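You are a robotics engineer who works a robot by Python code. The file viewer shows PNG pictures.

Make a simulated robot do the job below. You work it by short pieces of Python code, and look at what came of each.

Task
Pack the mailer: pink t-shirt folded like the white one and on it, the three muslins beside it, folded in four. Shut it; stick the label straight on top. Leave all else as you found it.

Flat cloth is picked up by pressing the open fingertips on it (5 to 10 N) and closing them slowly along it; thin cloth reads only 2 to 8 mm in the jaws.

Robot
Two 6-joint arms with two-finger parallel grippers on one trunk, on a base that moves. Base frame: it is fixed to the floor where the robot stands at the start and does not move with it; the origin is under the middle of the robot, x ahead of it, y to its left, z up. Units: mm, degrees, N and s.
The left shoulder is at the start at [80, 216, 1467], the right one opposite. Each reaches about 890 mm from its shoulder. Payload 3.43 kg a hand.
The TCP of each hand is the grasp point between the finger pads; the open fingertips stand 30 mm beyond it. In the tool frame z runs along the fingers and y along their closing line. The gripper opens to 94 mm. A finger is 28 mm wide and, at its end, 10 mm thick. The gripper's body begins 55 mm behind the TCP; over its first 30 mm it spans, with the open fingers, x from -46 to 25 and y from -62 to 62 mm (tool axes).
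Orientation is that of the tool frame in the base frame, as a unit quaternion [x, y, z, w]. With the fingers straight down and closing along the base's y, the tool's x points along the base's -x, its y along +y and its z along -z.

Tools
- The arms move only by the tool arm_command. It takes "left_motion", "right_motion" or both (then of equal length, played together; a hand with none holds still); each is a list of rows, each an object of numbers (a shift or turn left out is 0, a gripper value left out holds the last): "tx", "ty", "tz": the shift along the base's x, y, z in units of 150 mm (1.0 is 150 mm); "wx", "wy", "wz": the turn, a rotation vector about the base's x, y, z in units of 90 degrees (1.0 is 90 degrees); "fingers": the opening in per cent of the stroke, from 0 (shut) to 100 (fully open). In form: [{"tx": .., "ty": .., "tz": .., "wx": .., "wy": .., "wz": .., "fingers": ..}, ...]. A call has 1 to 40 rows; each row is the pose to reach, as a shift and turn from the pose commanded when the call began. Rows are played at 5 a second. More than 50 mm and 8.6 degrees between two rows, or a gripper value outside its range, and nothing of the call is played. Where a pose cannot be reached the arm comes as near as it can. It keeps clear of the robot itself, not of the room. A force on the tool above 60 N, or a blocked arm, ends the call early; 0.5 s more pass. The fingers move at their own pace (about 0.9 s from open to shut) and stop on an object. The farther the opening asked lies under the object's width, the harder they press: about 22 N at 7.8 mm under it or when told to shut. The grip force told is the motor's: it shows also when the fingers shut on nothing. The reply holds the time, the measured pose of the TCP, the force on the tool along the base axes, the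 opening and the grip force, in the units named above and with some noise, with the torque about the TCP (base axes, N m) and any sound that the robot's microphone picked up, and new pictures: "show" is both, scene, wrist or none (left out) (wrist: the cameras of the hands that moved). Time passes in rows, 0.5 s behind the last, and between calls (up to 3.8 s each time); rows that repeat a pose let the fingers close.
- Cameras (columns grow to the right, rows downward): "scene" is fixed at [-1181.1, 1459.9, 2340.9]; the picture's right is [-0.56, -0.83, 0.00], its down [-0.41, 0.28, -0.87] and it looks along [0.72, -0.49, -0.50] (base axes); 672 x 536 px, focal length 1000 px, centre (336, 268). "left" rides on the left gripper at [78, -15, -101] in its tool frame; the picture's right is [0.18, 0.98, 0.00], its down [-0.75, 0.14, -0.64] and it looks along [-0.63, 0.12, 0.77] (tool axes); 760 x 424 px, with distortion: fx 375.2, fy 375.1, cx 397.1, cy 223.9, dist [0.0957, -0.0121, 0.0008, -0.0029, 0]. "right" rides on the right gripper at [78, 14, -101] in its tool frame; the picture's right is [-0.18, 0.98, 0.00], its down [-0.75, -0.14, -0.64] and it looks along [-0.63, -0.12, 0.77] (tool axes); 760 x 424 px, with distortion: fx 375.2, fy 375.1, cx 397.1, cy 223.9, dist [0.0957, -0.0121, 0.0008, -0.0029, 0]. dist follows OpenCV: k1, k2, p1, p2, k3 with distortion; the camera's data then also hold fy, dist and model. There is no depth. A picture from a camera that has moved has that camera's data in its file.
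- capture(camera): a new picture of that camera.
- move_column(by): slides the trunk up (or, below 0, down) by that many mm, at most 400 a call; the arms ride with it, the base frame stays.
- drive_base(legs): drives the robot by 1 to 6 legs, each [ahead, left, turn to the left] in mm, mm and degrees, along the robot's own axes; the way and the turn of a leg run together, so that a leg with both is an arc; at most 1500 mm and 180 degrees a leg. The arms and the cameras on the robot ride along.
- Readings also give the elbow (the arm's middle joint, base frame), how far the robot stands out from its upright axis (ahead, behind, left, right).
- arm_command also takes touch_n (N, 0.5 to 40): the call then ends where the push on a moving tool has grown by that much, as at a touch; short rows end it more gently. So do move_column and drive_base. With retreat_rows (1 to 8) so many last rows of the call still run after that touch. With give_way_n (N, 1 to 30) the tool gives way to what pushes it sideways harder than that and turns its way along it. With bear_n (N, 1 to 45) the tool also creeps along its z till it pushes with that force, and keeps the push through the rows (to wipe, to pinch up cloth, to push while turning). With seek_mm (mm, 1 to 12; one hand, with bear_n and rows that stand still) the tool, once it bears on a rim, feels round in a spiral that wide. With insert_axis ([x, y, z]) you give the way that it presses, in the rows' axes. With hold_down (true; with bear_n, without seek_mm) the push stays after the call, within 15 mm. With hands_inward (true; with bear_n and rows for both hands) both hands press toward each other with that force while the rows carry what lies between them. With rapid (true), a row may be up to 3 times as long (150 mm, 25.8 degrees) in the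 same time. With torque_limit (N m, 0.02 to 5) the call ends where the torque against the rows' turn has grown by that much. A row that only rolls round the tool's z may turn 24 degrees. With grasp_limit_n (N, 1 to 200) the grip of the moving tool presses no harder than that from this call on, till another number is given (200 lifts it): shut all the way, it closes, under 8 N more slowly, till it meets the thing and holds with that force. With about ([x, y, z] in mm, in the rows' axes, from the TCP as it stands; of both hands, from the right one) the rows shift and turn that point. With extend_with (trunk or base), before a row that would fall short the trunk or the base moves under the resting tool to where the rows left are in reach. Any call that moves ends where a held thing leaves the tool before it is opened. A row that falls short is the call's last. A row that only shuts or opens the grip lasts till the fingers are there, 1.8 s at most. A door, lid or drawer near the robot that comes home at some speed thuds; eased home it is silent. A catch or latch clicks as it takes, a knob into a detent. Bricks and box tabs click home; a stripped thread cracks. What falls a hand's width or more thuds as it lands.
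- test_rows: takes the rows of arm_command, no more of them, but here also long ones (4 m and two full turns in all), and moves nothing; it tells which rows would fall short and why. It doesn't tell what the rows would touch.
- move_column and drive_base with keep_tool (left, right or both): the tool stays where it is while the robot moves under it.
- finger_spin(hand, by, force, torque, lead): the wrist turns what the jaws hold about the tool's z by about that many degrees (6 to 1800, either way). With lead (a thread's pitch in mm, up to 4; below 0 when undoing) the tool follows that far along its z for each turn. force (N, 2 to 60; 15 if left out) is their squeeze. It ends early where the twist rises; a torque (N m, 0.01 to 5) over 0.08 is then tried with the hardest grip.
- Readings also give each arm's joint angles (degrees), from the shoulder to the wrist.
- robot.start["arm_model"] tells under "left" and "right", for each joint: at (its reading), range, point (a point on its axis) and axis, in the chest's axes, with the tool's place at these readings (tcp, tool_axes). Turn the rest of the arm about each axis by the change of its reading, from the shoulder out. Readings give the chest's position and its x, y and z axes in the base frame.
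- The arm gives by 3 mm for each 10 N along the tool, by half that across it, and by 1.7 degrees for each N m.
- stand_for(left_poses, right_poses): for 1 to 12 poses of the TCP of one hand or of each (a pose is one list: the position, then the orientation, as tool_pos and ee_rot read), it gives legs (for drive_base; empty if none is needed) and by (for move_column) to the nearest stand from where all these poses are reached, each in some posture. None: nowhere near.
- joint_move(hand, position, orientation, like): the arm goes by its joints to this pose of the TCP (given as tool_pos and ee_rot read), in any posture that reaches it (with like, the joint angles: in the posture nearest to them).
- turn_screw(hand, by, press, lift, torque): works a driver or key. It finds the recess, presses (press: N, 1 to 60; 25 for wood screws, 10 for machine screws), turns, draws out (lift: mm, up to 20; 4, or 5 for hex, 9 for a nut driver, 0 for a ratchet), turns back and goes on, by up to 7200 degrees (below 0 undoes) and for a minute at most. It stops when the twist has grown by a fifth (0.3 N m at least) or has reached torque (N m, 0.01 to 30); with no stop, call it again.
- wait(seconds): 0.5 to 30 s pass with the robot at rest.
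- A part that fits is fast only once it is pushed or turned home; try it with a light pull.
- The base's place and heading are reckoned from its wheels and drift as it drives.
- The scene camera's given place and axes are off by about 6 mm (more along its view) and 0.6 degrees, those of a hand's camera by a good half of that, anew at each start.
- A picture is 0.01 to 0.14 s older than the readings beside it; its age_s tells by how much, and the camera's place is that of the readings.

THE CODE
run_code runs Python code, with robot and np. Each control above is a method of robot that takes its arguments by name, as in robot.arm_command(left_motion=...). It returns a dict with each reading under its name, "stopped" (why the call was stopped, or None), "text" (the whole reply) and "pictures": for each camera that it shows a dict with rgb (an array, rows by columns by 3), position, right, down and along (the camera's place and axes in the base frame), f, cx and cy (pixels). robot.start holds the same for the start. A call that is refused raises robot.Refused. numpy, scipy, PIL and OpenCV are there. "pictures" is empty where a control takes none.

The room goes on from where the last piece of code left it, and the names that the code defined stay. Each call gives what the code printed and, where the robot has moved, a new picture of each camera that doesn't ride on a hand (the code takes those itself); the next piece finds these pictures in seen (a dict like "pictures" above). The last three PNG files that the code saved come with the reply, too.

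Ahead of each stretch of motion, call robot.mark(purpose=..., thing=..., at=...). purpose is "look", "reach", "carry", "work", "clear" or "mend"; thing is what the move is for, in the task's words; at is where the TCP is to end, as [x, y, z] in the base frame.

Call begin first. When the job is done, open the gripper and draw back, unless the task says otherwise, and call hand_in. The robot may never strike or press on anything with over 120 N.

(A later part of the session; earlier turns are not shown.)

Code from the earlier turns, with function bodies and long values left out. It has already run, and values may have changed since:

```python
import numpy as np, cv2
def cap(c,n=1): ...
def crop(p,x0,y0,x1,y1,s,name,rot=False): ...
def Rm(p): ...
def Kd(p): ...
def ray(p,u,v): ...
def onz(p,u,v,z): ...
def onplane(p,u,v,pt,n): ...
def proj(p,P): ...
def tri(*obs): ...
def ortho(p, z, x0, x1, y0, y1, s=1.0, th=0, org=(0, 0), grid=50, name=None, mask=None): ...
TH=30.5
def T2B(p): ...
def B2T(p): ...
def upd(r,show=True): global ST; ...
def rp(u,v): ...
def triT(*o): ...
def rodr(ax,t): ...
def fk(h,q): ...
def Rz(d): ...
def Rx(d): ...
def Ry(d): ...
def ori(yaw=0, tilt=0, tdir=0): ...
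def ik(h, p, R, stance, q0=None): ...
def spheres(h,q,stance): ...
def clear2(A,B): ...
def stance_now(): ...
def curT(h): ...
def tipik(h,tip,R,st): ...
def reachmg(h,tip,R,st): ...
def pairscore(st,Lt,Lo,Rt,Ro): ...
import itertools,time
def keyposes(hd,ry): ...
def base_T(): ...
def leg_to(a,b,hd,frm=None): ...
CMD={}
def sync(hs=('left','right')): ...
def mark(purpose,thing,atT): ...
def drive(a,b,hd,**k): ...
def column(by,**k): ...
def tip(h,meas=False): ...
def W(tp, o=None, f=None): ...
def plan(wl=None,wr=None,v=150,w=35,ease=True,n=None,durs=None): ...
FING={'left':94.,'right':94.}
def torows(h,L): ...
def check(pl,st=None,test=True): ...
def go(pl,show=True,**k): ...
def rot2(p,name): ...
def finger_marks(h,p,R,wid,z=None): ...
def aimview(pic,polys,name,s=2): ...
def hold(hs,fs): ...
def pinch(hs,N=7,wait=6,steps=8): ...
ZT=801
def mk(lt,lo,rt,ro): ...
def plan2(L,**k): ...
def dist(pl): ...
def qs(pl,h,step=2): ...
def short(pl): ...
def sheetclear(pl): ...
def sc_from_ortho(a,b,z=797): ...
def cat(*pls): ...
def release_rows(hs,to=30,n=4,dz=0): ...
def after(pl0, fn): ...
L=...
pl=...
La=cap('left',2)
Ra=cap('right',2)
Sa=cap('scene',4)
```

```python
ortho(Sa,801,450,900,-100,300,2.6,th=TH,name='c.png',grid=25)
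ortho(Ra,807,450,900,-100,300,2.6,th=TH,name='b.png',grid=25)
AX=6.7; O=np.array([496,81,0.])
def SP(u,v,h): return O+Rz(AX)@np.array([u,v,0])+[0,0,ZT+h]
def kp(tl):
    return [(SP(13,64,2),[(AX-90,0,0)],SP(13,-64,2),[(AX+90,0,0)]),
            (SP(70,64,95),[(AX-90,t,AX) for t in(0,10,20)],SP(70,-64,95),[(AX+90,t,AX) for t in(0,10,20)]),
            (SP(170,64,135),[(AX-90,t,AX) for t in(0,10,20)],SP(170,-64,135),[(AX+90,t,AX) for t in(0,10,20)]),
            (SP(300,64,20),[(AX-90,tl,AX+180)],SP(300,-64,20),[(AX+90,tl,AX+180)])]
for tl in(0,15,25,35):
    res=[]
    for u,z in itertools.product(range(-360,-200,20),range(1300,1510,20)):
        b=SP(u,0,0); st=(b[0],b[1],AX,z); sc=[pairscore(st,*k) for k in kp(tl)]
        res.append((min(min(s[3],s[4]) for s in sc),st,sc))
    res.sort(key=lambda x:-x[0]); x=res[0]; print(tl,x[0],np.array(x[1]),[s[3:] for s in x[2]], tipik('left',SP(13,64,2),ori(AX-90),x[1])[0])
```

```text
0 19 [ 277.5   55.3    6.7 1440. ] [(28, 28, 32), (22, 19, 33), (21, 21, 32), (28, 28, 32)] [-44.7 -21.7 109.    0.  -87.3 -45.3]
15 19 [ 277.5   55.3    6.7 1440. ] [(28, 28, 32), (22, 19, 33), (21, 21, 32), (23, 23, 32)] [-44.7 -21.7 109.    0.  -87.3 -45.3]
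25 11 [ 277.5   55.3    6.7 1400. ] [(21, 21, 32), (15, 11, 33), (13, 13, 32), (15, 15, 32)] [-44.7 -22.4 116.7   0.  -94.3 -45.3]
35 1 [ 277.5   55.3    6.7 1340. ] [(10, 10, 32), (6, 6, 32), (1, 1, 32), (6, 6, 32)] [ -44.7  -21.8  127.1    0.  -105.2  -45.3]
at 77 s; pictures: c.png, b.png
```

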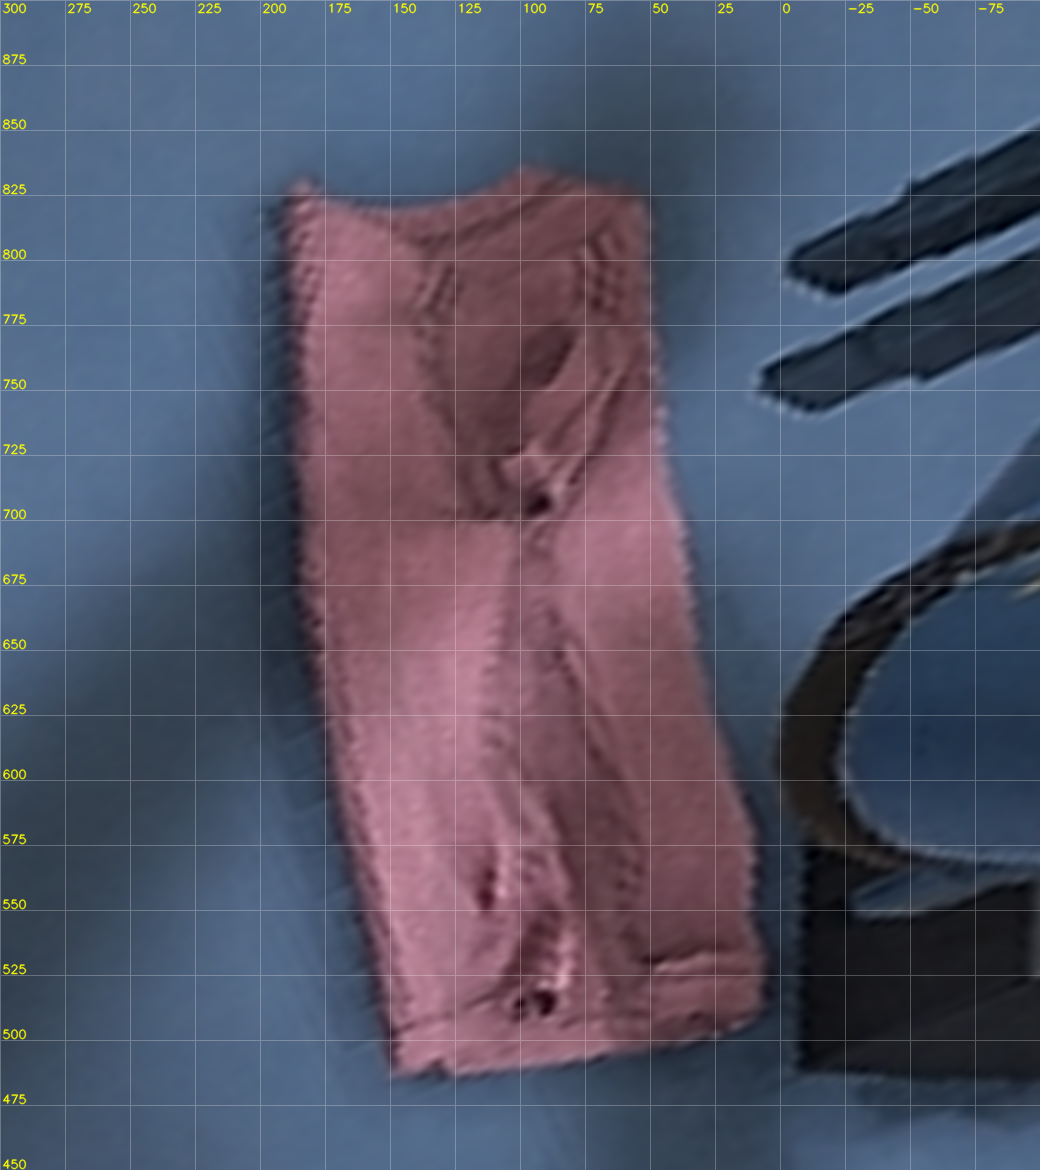

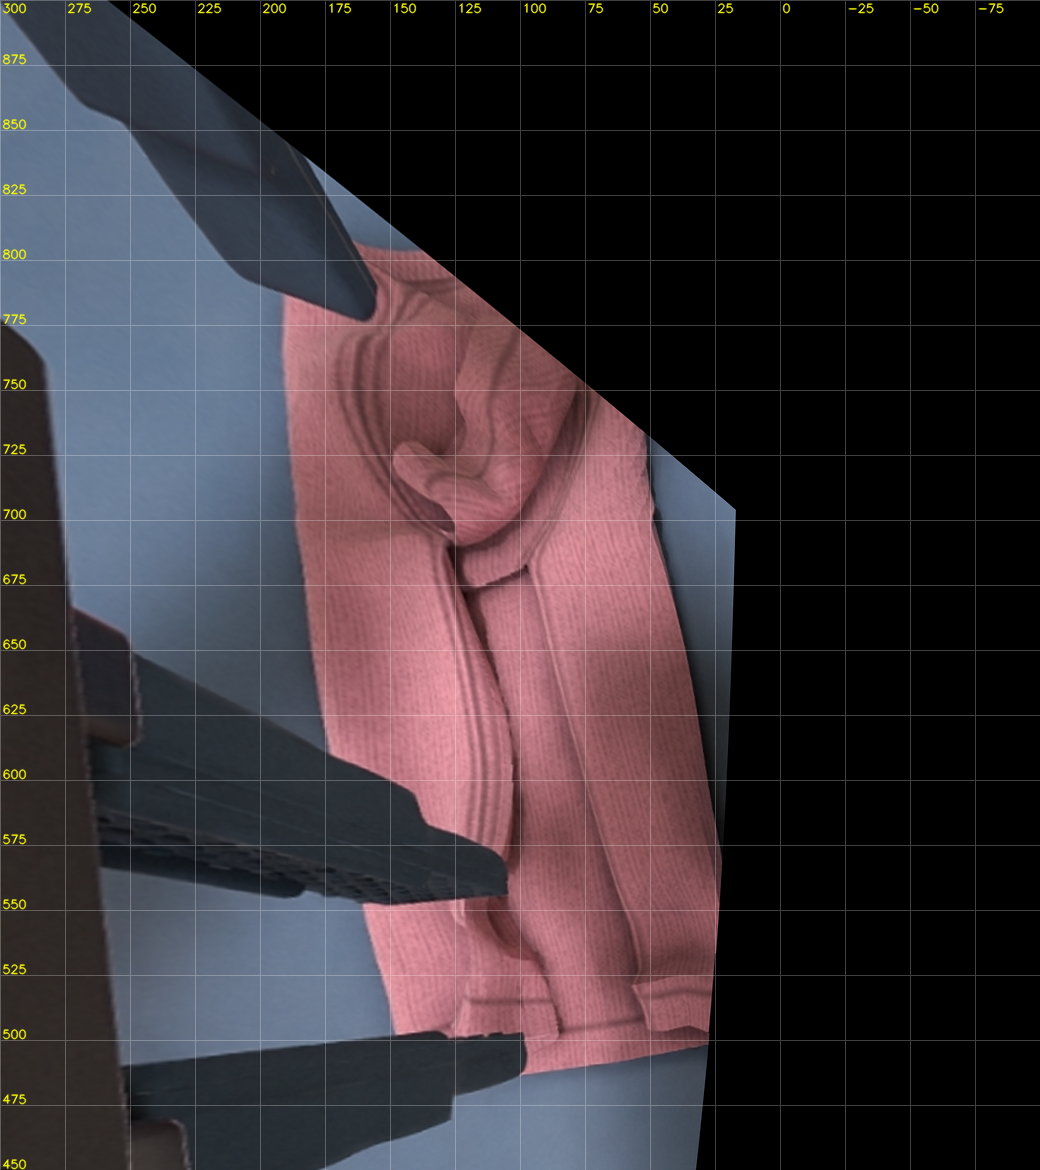

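```python
b=SP(-245,0,0); mark('reach','pink t-shirt',[499,142,833])
r=drive(b[0],b[1],AX)
pl=plan2([mk([640,165,ZT+85],(-80,3,68),[560,22,ZT+78],(108,0,96)),
          mk([499,143,ZT+45],(AX-90,0,0),[515,18,ZT+45],(AX+90,0,0))],v=170,w=35)
check(pl)
```

```text
t 79.1 stopped None base [190.9, 170.7, 37.5] chest [191.2, 171.9, 1385.7]
  left T [804.6 151.6 920.8] F [-0.8 -0.3 -0.1] w 31.5 gf 0.1 q [-25.3, 30.0, 0.0, 72.4, -11.8, -107.0, -59.3]
  right T [650.3  48.5 921.6] F [-0.   0.9 -0.8] w 31.5 gf 0.0 q [-24.4, 2.4, 0.0, 112.8, 5.9, -115.0, -87.5]
base T [251.1  50.2   7. ]
left N 11 min margin 1 at 3 max step 32.6 2.2
right N 11 min margin 0 at 0 max step 20.3 2.8
min arm clearance 24 at 3
every row is in reach
at 79 s; pictures: scene
```

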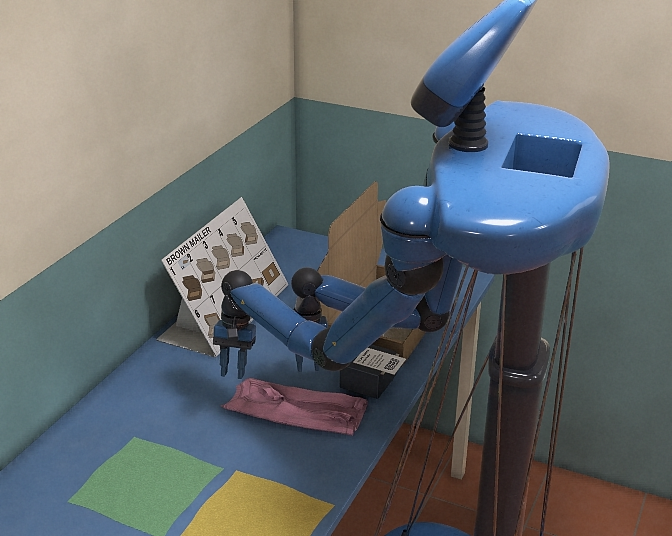

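```python
pl=plan2([mk([640,168,ZT+72],(-84,3,68),[570,24,ZT+70],(100,0,96)),
          mk([499,143,ZT+45],(AX-90,0,0),[515,18,ZT+45],(AX+90,0,0))],v=170,w=35)
check(pl)
r=go(pl)
La=cap('left',2); Ra=cap('right',2)
aimview(La,finger_marks('left',*CMD['left'],32,806),'a.png'); aimview(Ra,finger_marks('right',*CMD['right'],32,806),'b.png')
```

```text
left N 11 min margin 3 at 2 max step 32.4 2.6
right N 11 min margin 0 at 0 max step 17.5 4.3
min arm clearance 22 at 2
every row is in reach
t 81.8 stopped None base [190.6, 170.8, 37.5] chest [189.1, 172.1, 1385.7]
  left T [498.  144.1 876.7] F [ 0.3 -0.7 -0.3] w 31.5 gf 0.0 q [-41.3, -18.6, 0.0, 124.5, -0.2, -105.8, -49.2]
  right T [513.9  18.7 876.2] F [-0.4 -0.7 -0.1] w 31.5 gf 0.1 q [-40.3, -18.9, 0.0, 124.6, -0.2, -105.9, -49.2]
  >> ["left joints allow a turn about the tool's z of: [120.0, -220.0]", "right joints allow a turn about the tool's z of: [220.0, -120.0]"]
at 82 s; pictures: scene, a.png, b.png
```

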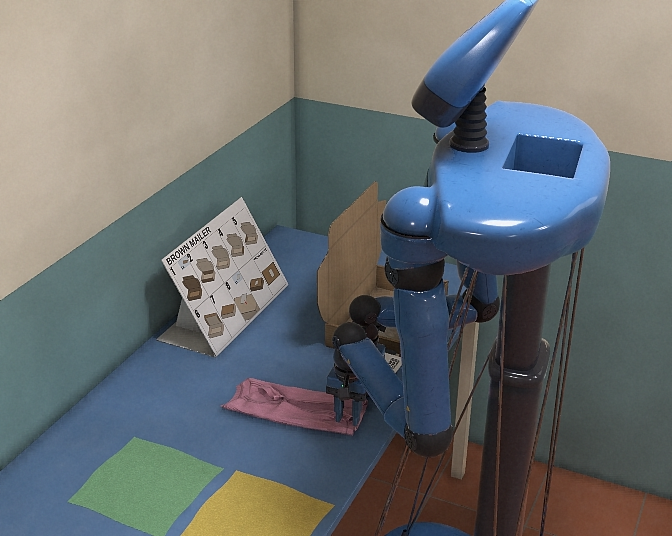

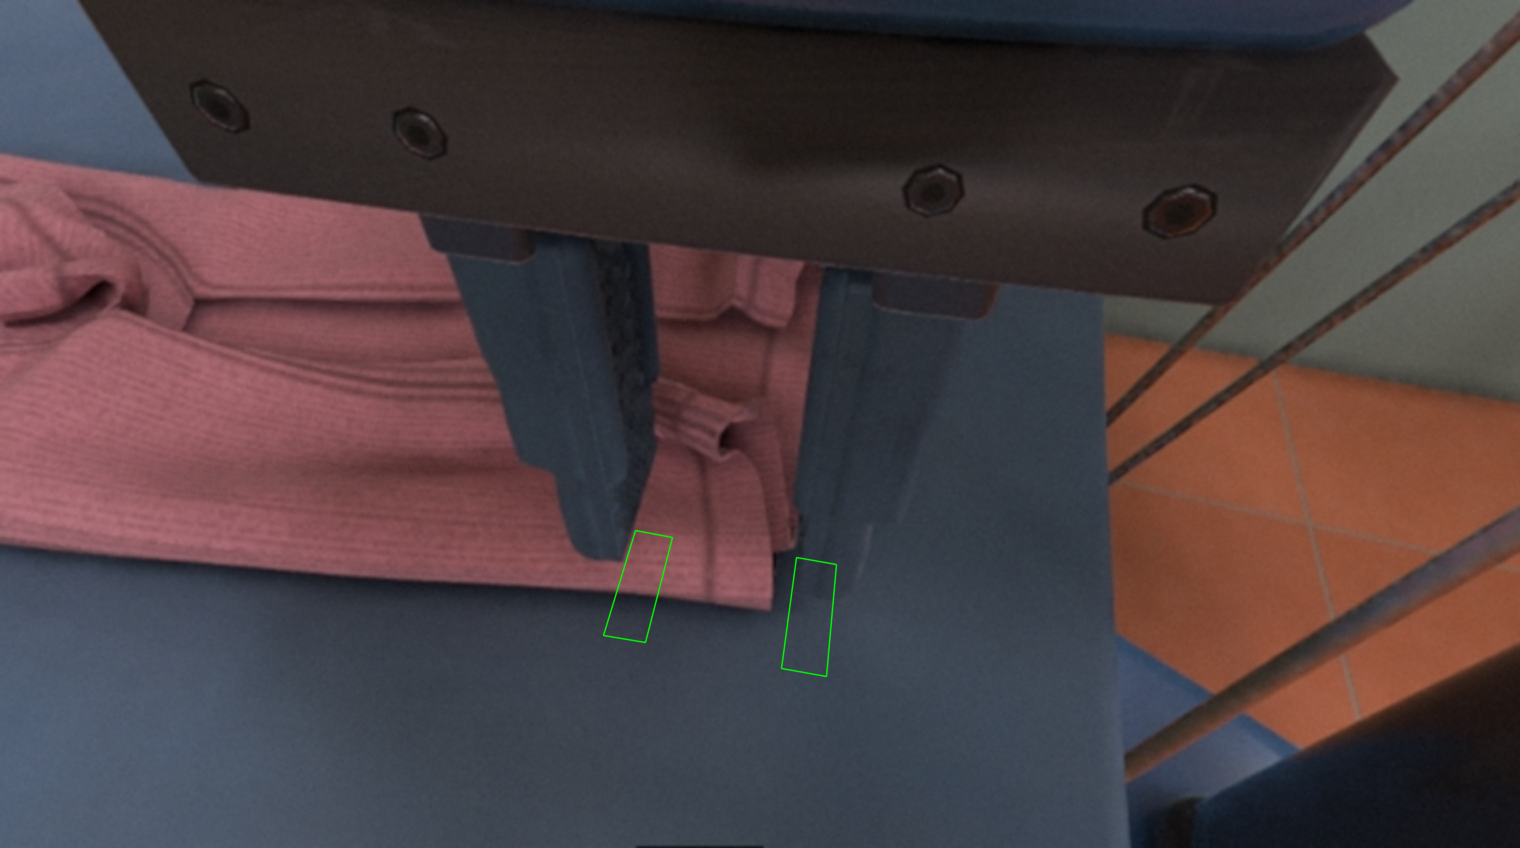

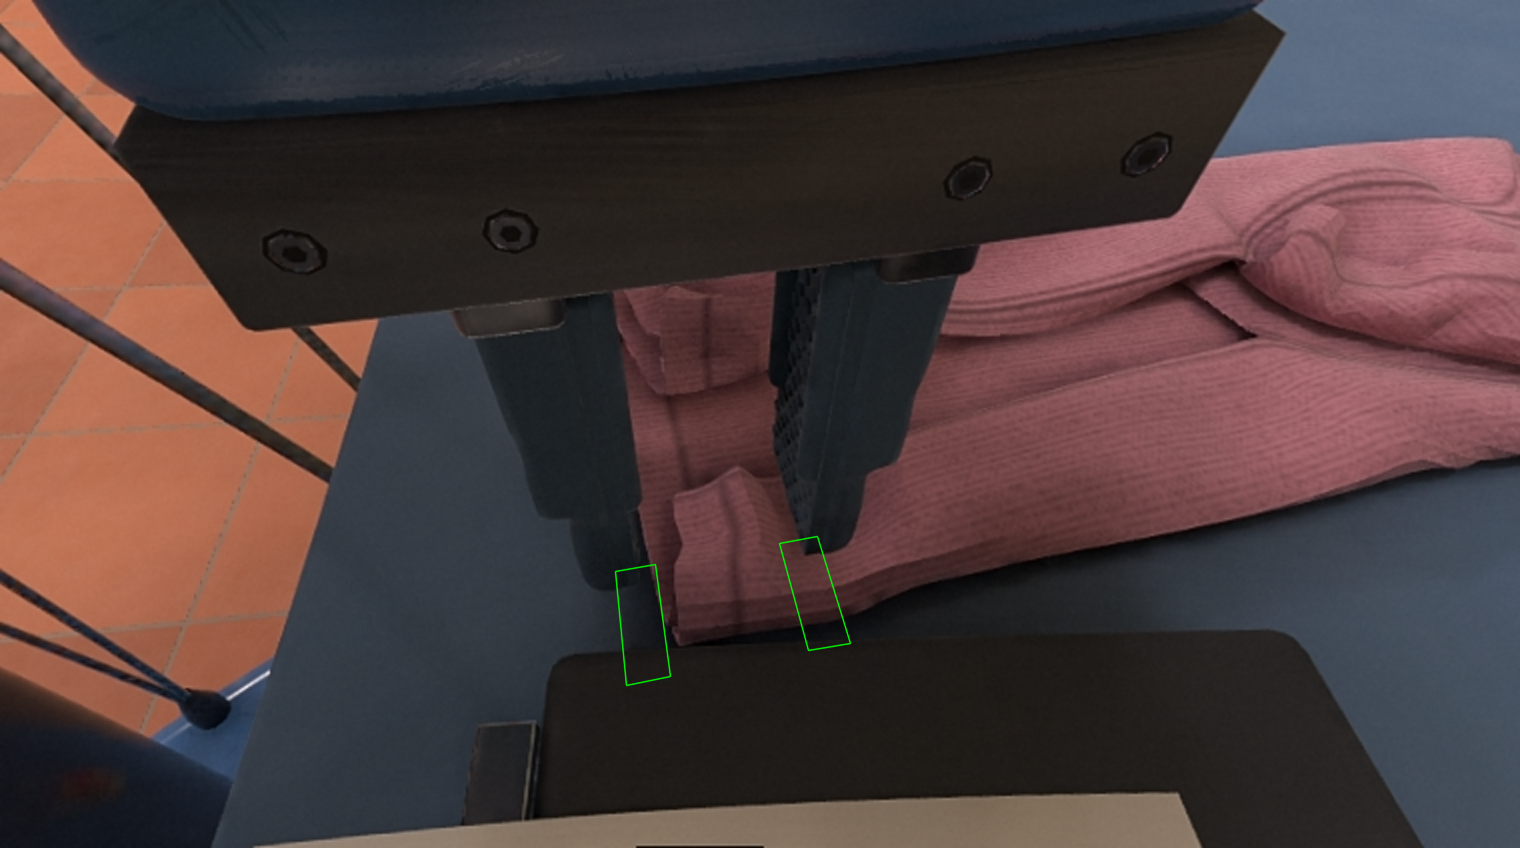

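```python
def pinch(hs,N=7,wait=5,step=4.0):
    n=int(max(np.ceil((FING[h]-9)/step) for h in hs))
    pl={h:[(CMD[h][0],CMD[h][1],f) for f in [FING[h]]*wait+list(np.linspace(FING[h],9,n+1)[1:])+[0,0,0]] for h in hs}
    return go(pl,bear_n=N)
pl=plan2([mk([498,138,ZT+10],(AX-90,4,AX),[513,17,ZT+10],(AX+90,4,AX))],v=90)
check(pl)
if 'every row' in short(pl):
    go(pl,show=False)
    r=pinch(['left','right'])
    La=cap('left',2); Ra=cap('right',2); rot2(La,'a.png'); rot2(Ra,'b.png')
```

```text
left N 4 min margin 11 at 0 max step 12.2 1.4
right N 4 min margin 11 at 0 max step 12.1 1.4
min arm clearance 26 at 3
every row is in reach
  >> ["left joints allow a turn about the tool's z of: [120.0, -210.0]", "right joints allow a turn about the tool's z of: [220.0, -120.0]"]
t 91.0 stopped None base [190.6, 170.8, 37.5] chest [188.4, 171.5, 1385.7]
  left T [495.9 137.7 832.8] F [1.7 0.  7.1] w 3.8 gf 13.4 q [-45.1, -20.8, 0.0, 118.0, -2.9, -93.9, -45.5]
  right T [511.5  18.  833.4] F [ 1.3 -1.3  7.4] w 4.5 gf 14.6 q [-43.1, -21.7, 0.0, 118.8, -3.0, -94.2, -47.0]
  >> ["left joints allow a turn about the tool's z of: [120.0, -210.0]", "right joints allow a turn about the tool's z of: [220.0, -120.0]"]
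at 92 s; pictures: scene, a.png, b.png
```

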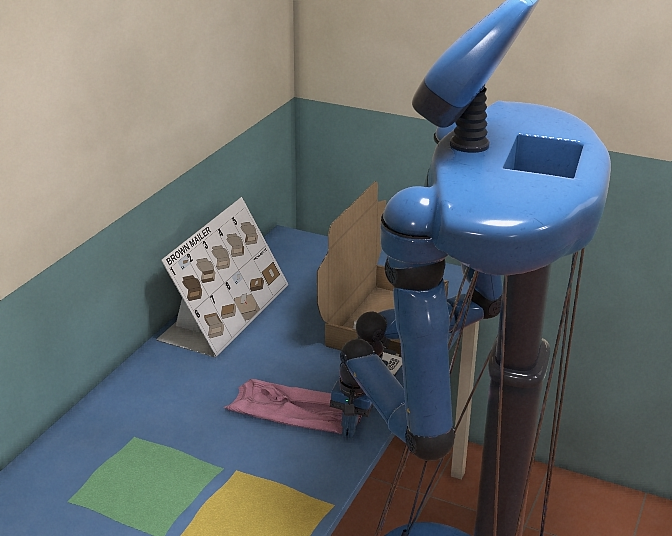

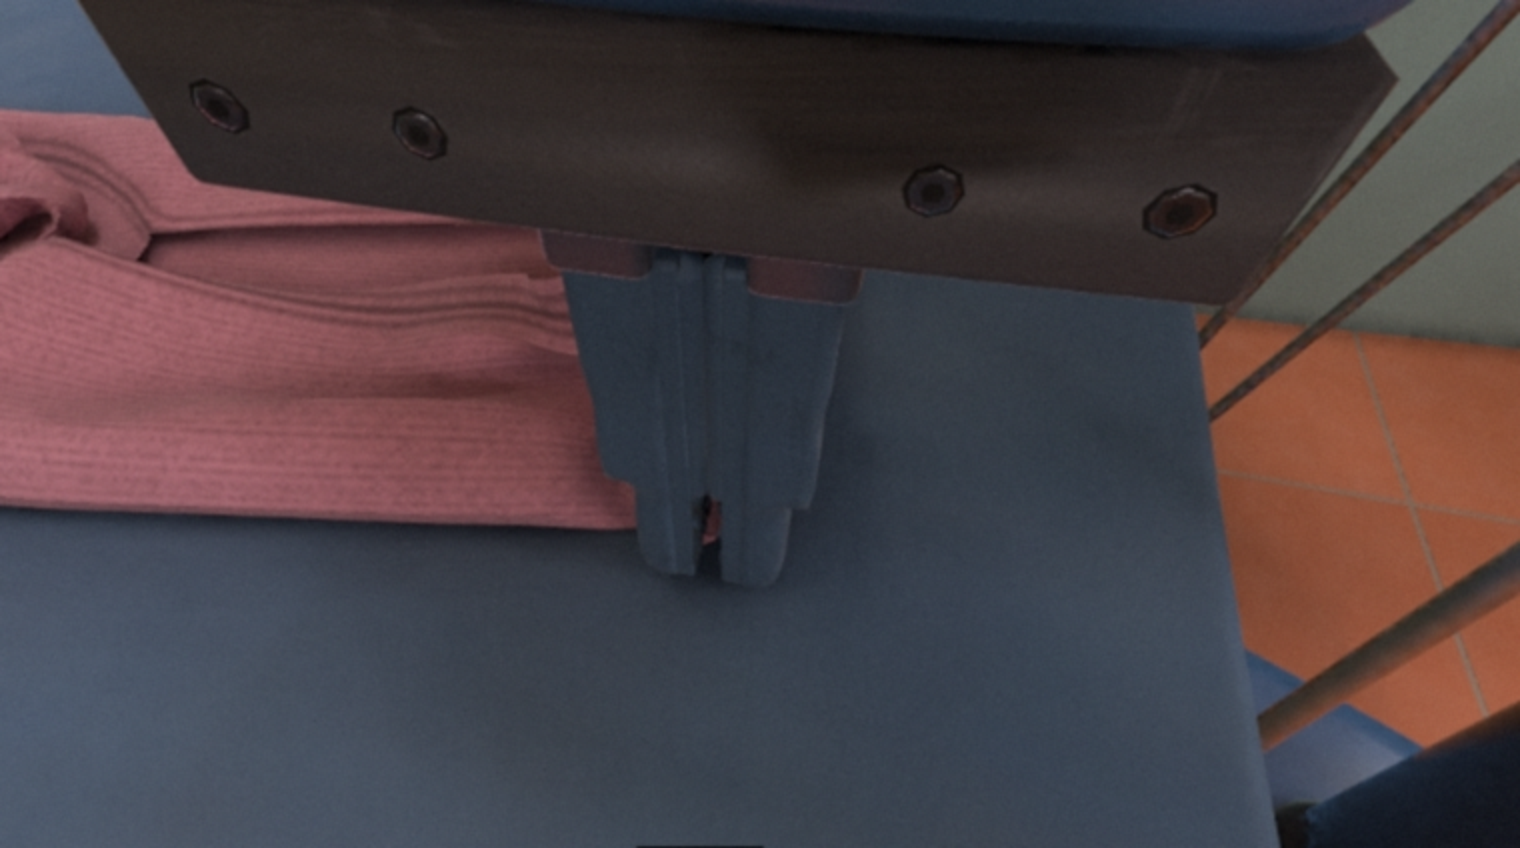

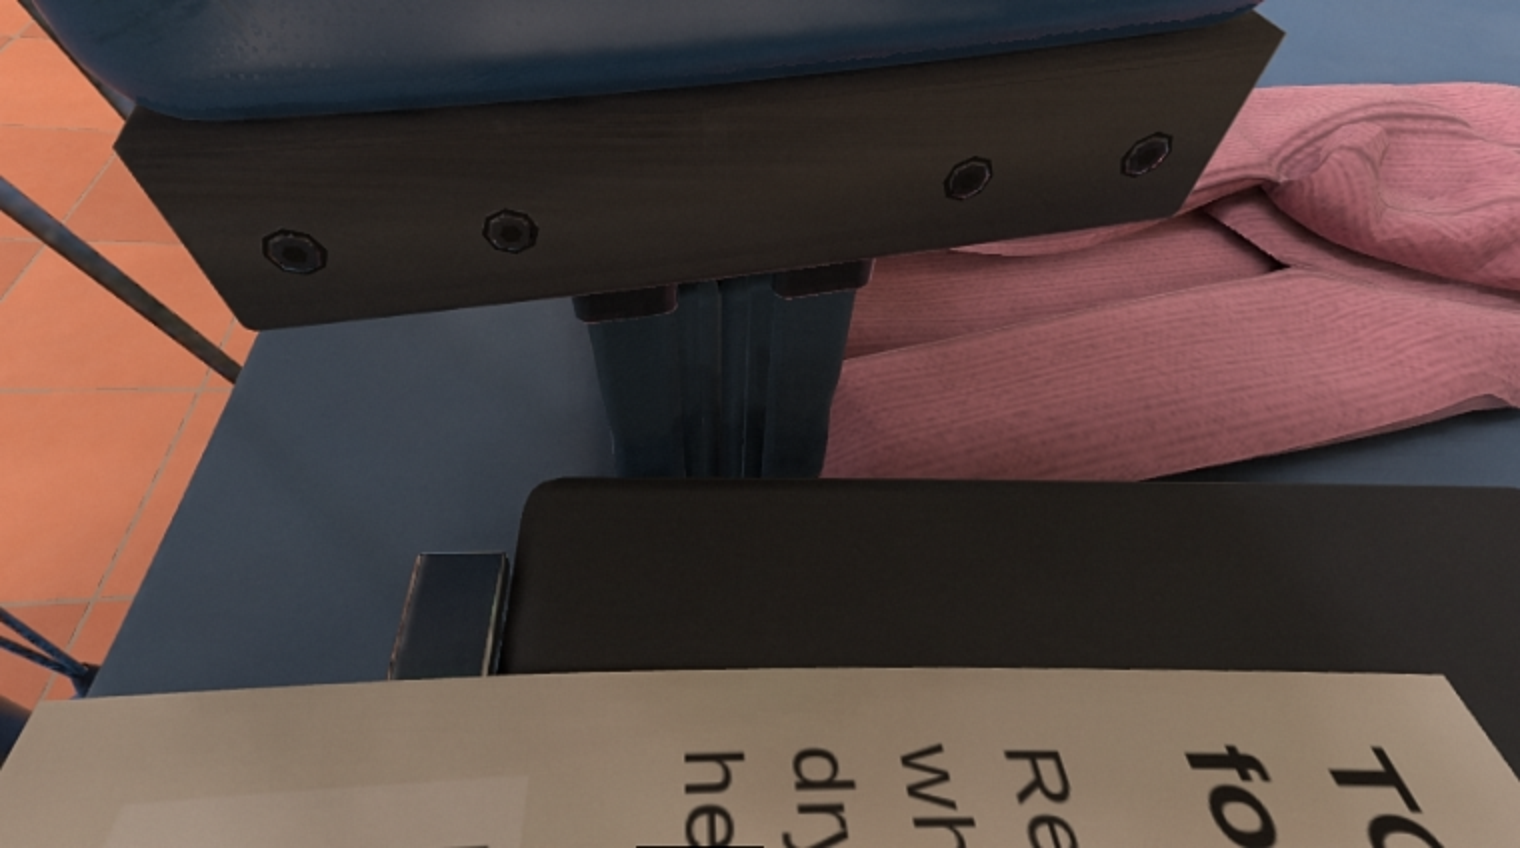

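```python
Sb=cap('scene',4)
def pinkmask(im):
    im=im.astype(int); return (im[...,0]-im[...,1]>35)&(im[...,0]-im[...,2]>8)&(im[...,2]>im[...,1])
for S in(Sa,Sb):
    im=ortho(S,801,700,900,0,250,1,th=TH,grid=0); m=pinkmask(im); rr,cc=np.nonzero(m)
    print('far',900-rr.min(), 'edges at a=790',250-np.nonzero(m[110])[0].min(),250-np.nonzero(m[110])[0].max(), 'neck mid',900-np.nonzero(m[:,105])[0].min())
def UV(p): return Rz(-AX)@(np.array(p)-O-[0,0,ZT])
print(UV(tip('left')),UV(tip('right')))
def two(u,h,tl,vl=60,vr=-61,du=0): return mk(SP(u+du,vl,h),(AX-90,abs(tl),AX if tl>=0 else AX+180),SP(u,vr,h),(AX+90,abs(tl),AX if tl>=0 else AX+180))
L=[two(14,20,4,58,-64,0),two(45,58,8,58,-64),two(100,103,12,60,-62),two(165,121,10,62,-60),two(232,92,-3,64,-58),two(270,52,-16,65,-57),two(282,24,-22,65,-57)]
pl=plan2(L,v=110,w=30); check(pl); print(dist(pl))
```

```text
far 828 edges at a=790 184 81 neck mid 816
far 823 edges at a=790 186 55 neck mid 808
[ 8.8 56.2  1.9] [ 10.2 -64.5   2.5]
left N 19 min margin 1 at 11 max step 23.4 4.9
right N 19 min margin 0 at 12 max step 23.4 4.9
min arm clearance 24 at 12
every row is in reach
[121.4 122.2 122.1 122.  122.  122.  122.  122.  122.  122.  122.  122.
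 122.  122.  122.  122.  122.  122.  122. ]
at 96 s; pictures: scene
```

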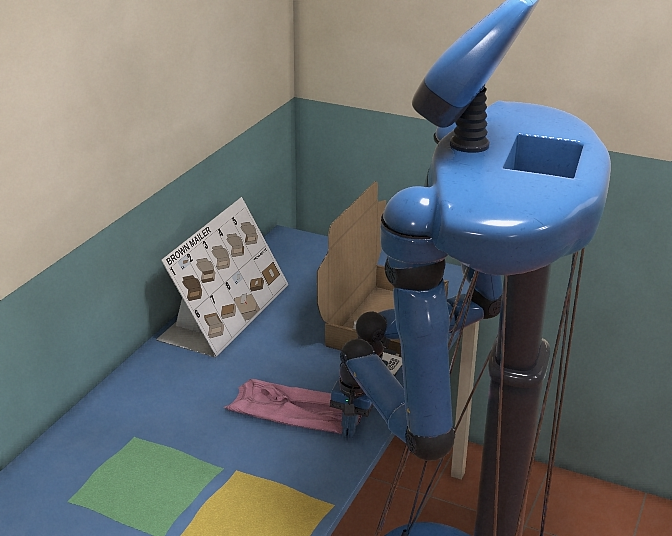

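```python
L=[two(14,20,4,58,-64,0),two(45,58,8,58,-64),two(100,103,13,60,-62),two(165,121,12,62,-60),two(232,92,1,64,-58),two(270,52,-13,65,-57),two(283,23,-22,65,-57)]
pl=plan2(L,v=110,w=30); check(pl)
mark('work','pink t-shirt',pl['left'][-1][0])
r=go(pl)
La=cap('left',2); Ra=cap('right',2); rot2(La,'a.png'); rot2(Ra,'b.png'); Sa=cap('scene',4); crop(Sa,205,335,345,445,9,'c.png')
```

```text
left N 19 min margin 3 at 11 max step 23.7 5.4
right N 19 min margin 3 at 11 max step 23.7 5.4
min arm clearance 24 at 13
every row is in reach
t 101.5 stopped None base [190.7, 170.8, 37.5] chest [189.1, 172.1, 1385.7]
  left T [780.8 181.3 848.5] F [ 0.4 -0.3  0.5] w 3.1 gf 22.9 q [-15.8, 37.9, 0.0, 43.6, 5.8, -102.7, -74.3]
  right T [794.2  57.8 849.4] F [-0.1 -0.6 -1.2] w 4.5 gf 14.0 q [-16.0, 37.6, 0.0, 44.2, 6.2, -103.1, -73.3]
  >> ["left joints allow a turn about the tool's z of: [90.0, -240.0]", "right joints allow a turn about the tool's z of: [240.0, -90.0]"]
at 102 s; pictures: scene, a.png, b.png, c.png
```

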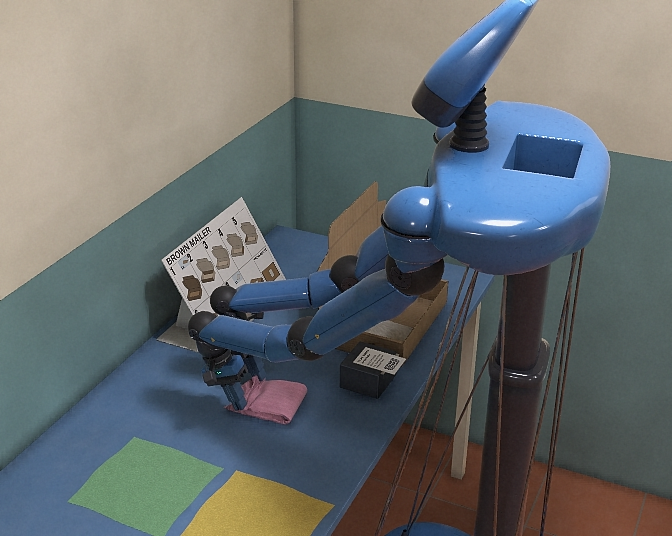

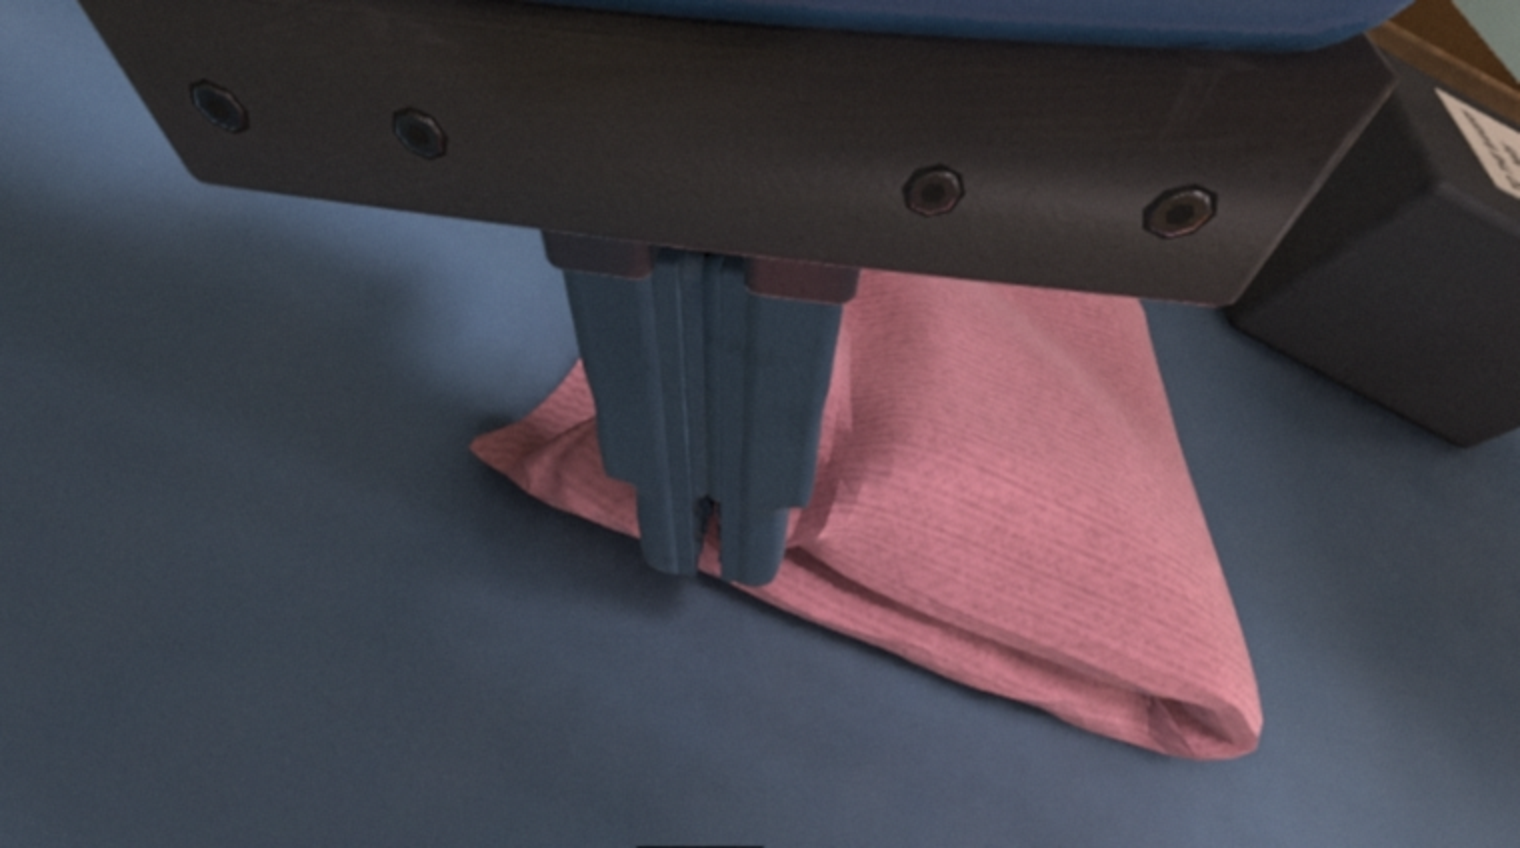

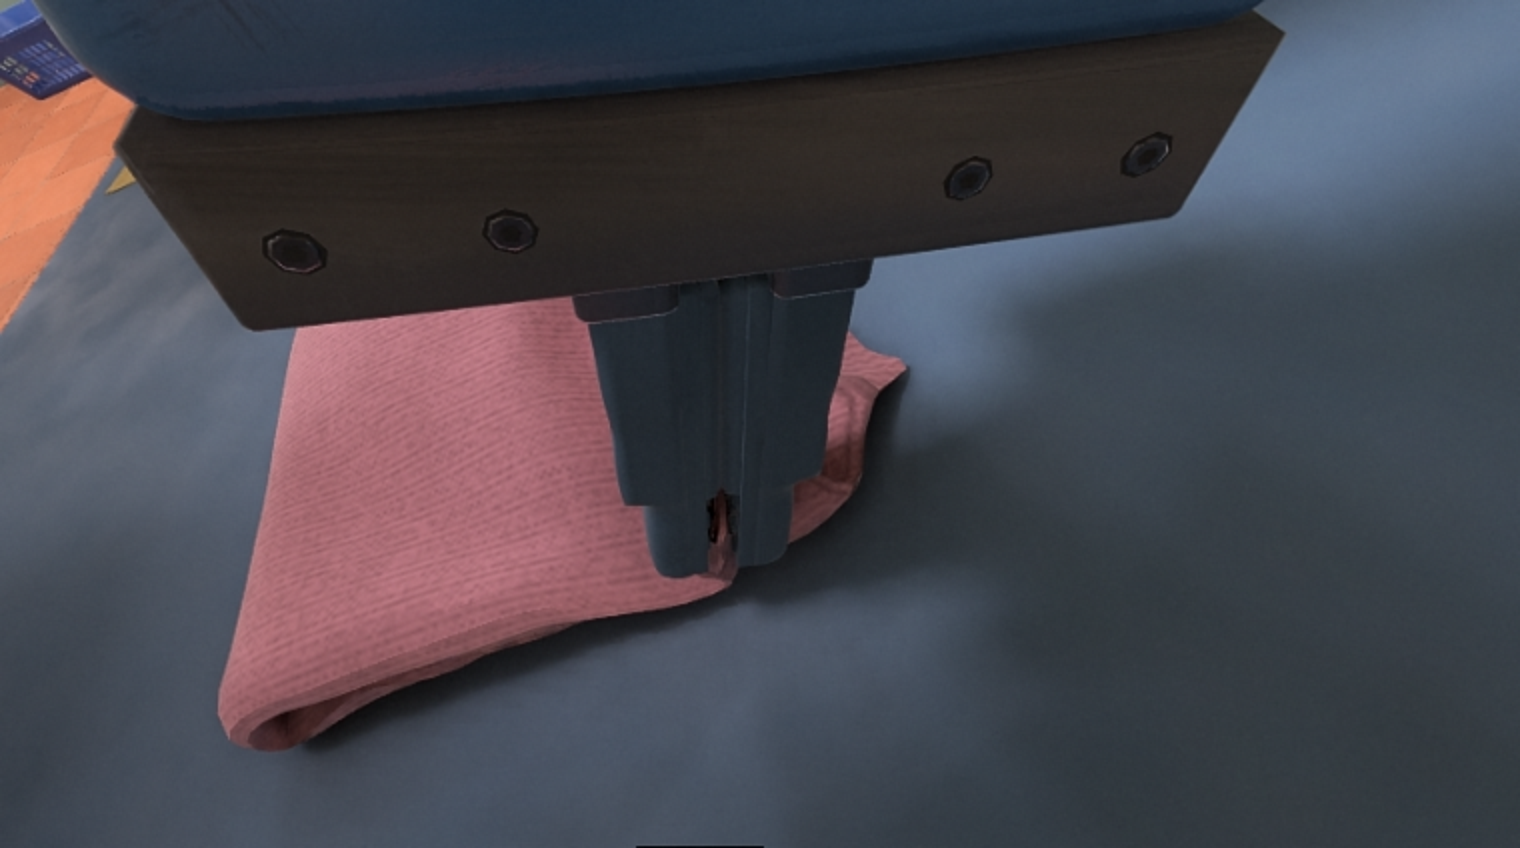

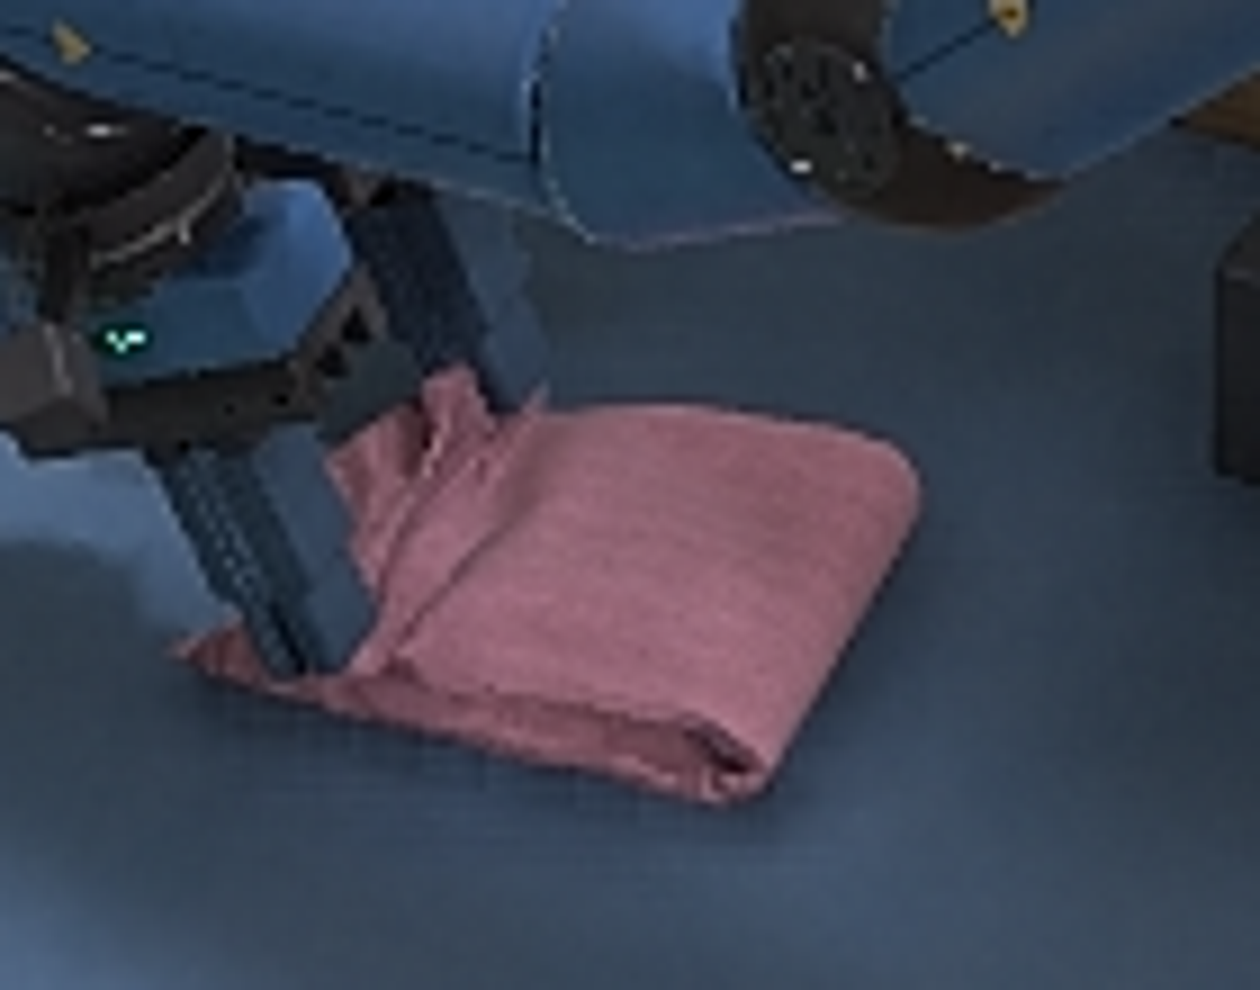

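```python
def sp9(u,v,x0=205,y0=335,s=9): return (x0+u/s-.5,y0+v/s-.5)
a=B2T(onz(La,*rp(1261,730),812)); print('fold L',a,UV(a))
a=B2T(onz(La,*rp(1143,305),812)); print('fold mid',a,UV(a))
a=B2T(onz(La,*rp(472,448),803)); print('neck L',a,UV(a))
a=B2T(onz(Ra,*rp(220,705),812)); print('fold R',a,UV(a))
a=B2T(onz(Ra,*rp(908,367),803)); print('neck R',a,UV(a))
a=B2T(onz(Ra,*rp(860,480),805)); print('shoulder R',a,UV(a))
for uv in[(900,655),(700,575)]:
    a=B2T(onz(La,*rp(*uv),805)); print('left edge',a,UV(a))
a=B2T(onz(La,*rp(950,612),818)); print('left edge top',a,UV(a))
a=B2T(onz(Ra,*rp(580,620),815)); print('right edge',a,UV(a))
print(UV(tip('left')),UV(tip('right')))
```

```text
fold L [631.1 160.  812. ] [143.4  62.7  11. ]
fold mid [650.6  15.9 812. ] [145.9 -82.6  11. ]
neck L [821.  181.2 803. ] [334.5  61.6   2. ]
fold R [647.3  48.7 812. ] [146.5 -49.7  11. ]
neck R [824.6  93.7 803. ] [327.8 -25.7   2. ]
shoulder R [808.3  66.5 805. ] [308.5 -50.8   4. ]
left edge [718.5 181.5 805. ] [232.7  73.9   4. ]
left edge [766.4 185.7 805. ] [280.8  72.5   4. ]
left edge top [715.5 174.2 818. ] [228.9  67.   17. ]
right edge [746.1  45.5 815. ] [244.3 -64.4  14. ]
[283.  65.  23.] [283. -57.  23.]
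at 102 s; pictures: none, as the robot has not moved
```

```python
def twof(u,h,tl,f,vl=67,vr=-55):
    a,b=two(u,h,tl,vl,vr); return (a[0],a[1],f),(b[0],b[1],f)
p0=plan2([twof(296,25,-21,0),twof(305,19,-20,0)],v=50)
p1=after(p0,lambda:plan2([twof(307,17,-20,14),twof(312,16,-19,24),twof(334,17,-12,24),twof(338,45,-3,30,75,-62),twof(300,80,8,40,90,-70)],durs=[.5,.4,.6,.5,.6],ease=False))
pl=cat(p0,p1); check(pl)
```

```text
left N 18 min margin 12 at 0 max step 24.4 3.7
right N 18 min margin 12 at 0 max step 23.7 3.7
min arm clearance 26 at 0
every row is in reach
at 102 s; pictures: scene
```

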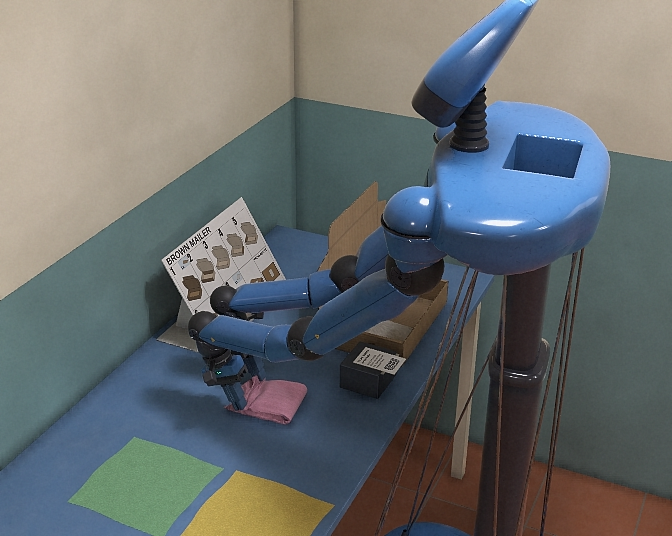

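```python
mark('work','pink t-shirt',p0['left'][-1][0])
r=go(pl)
La=cap('left',2); Ra=cap('right',2); rot2(La,'a.png'); rot2(Ra,'b.png'); Sa=cap('scene',4); crop(Sa,205,335,345,445,9,'c.png')
```

```text
t 106.4 stopped None base [190.6, 170.7, 37.5] chest [189.2, 172.3, 1385.7]
  left T [778.5 205.9 907.9] F [1.2 1.6 1.2] w 39.5 gf 0.0 q [-16.4, 16.8, 0.0, 90.9, -2.4, -100.5, -74.4]
  right T [796.3  44.6 908.6] F [ 0.6  1.  -0.3] w 39.5 gf 0.1 q [-18.0, 17.2, 0.0, 90.5, -2.3, -100.5, -72.2]
  >> ["left joints allow a turn about the tool's z of: [90.0, -240.0]", "right joints allow a turn about the tool's z of: [240.0, -100.0]"]
at 106 s; pictures: scene, a.png, b.png, c.png
```

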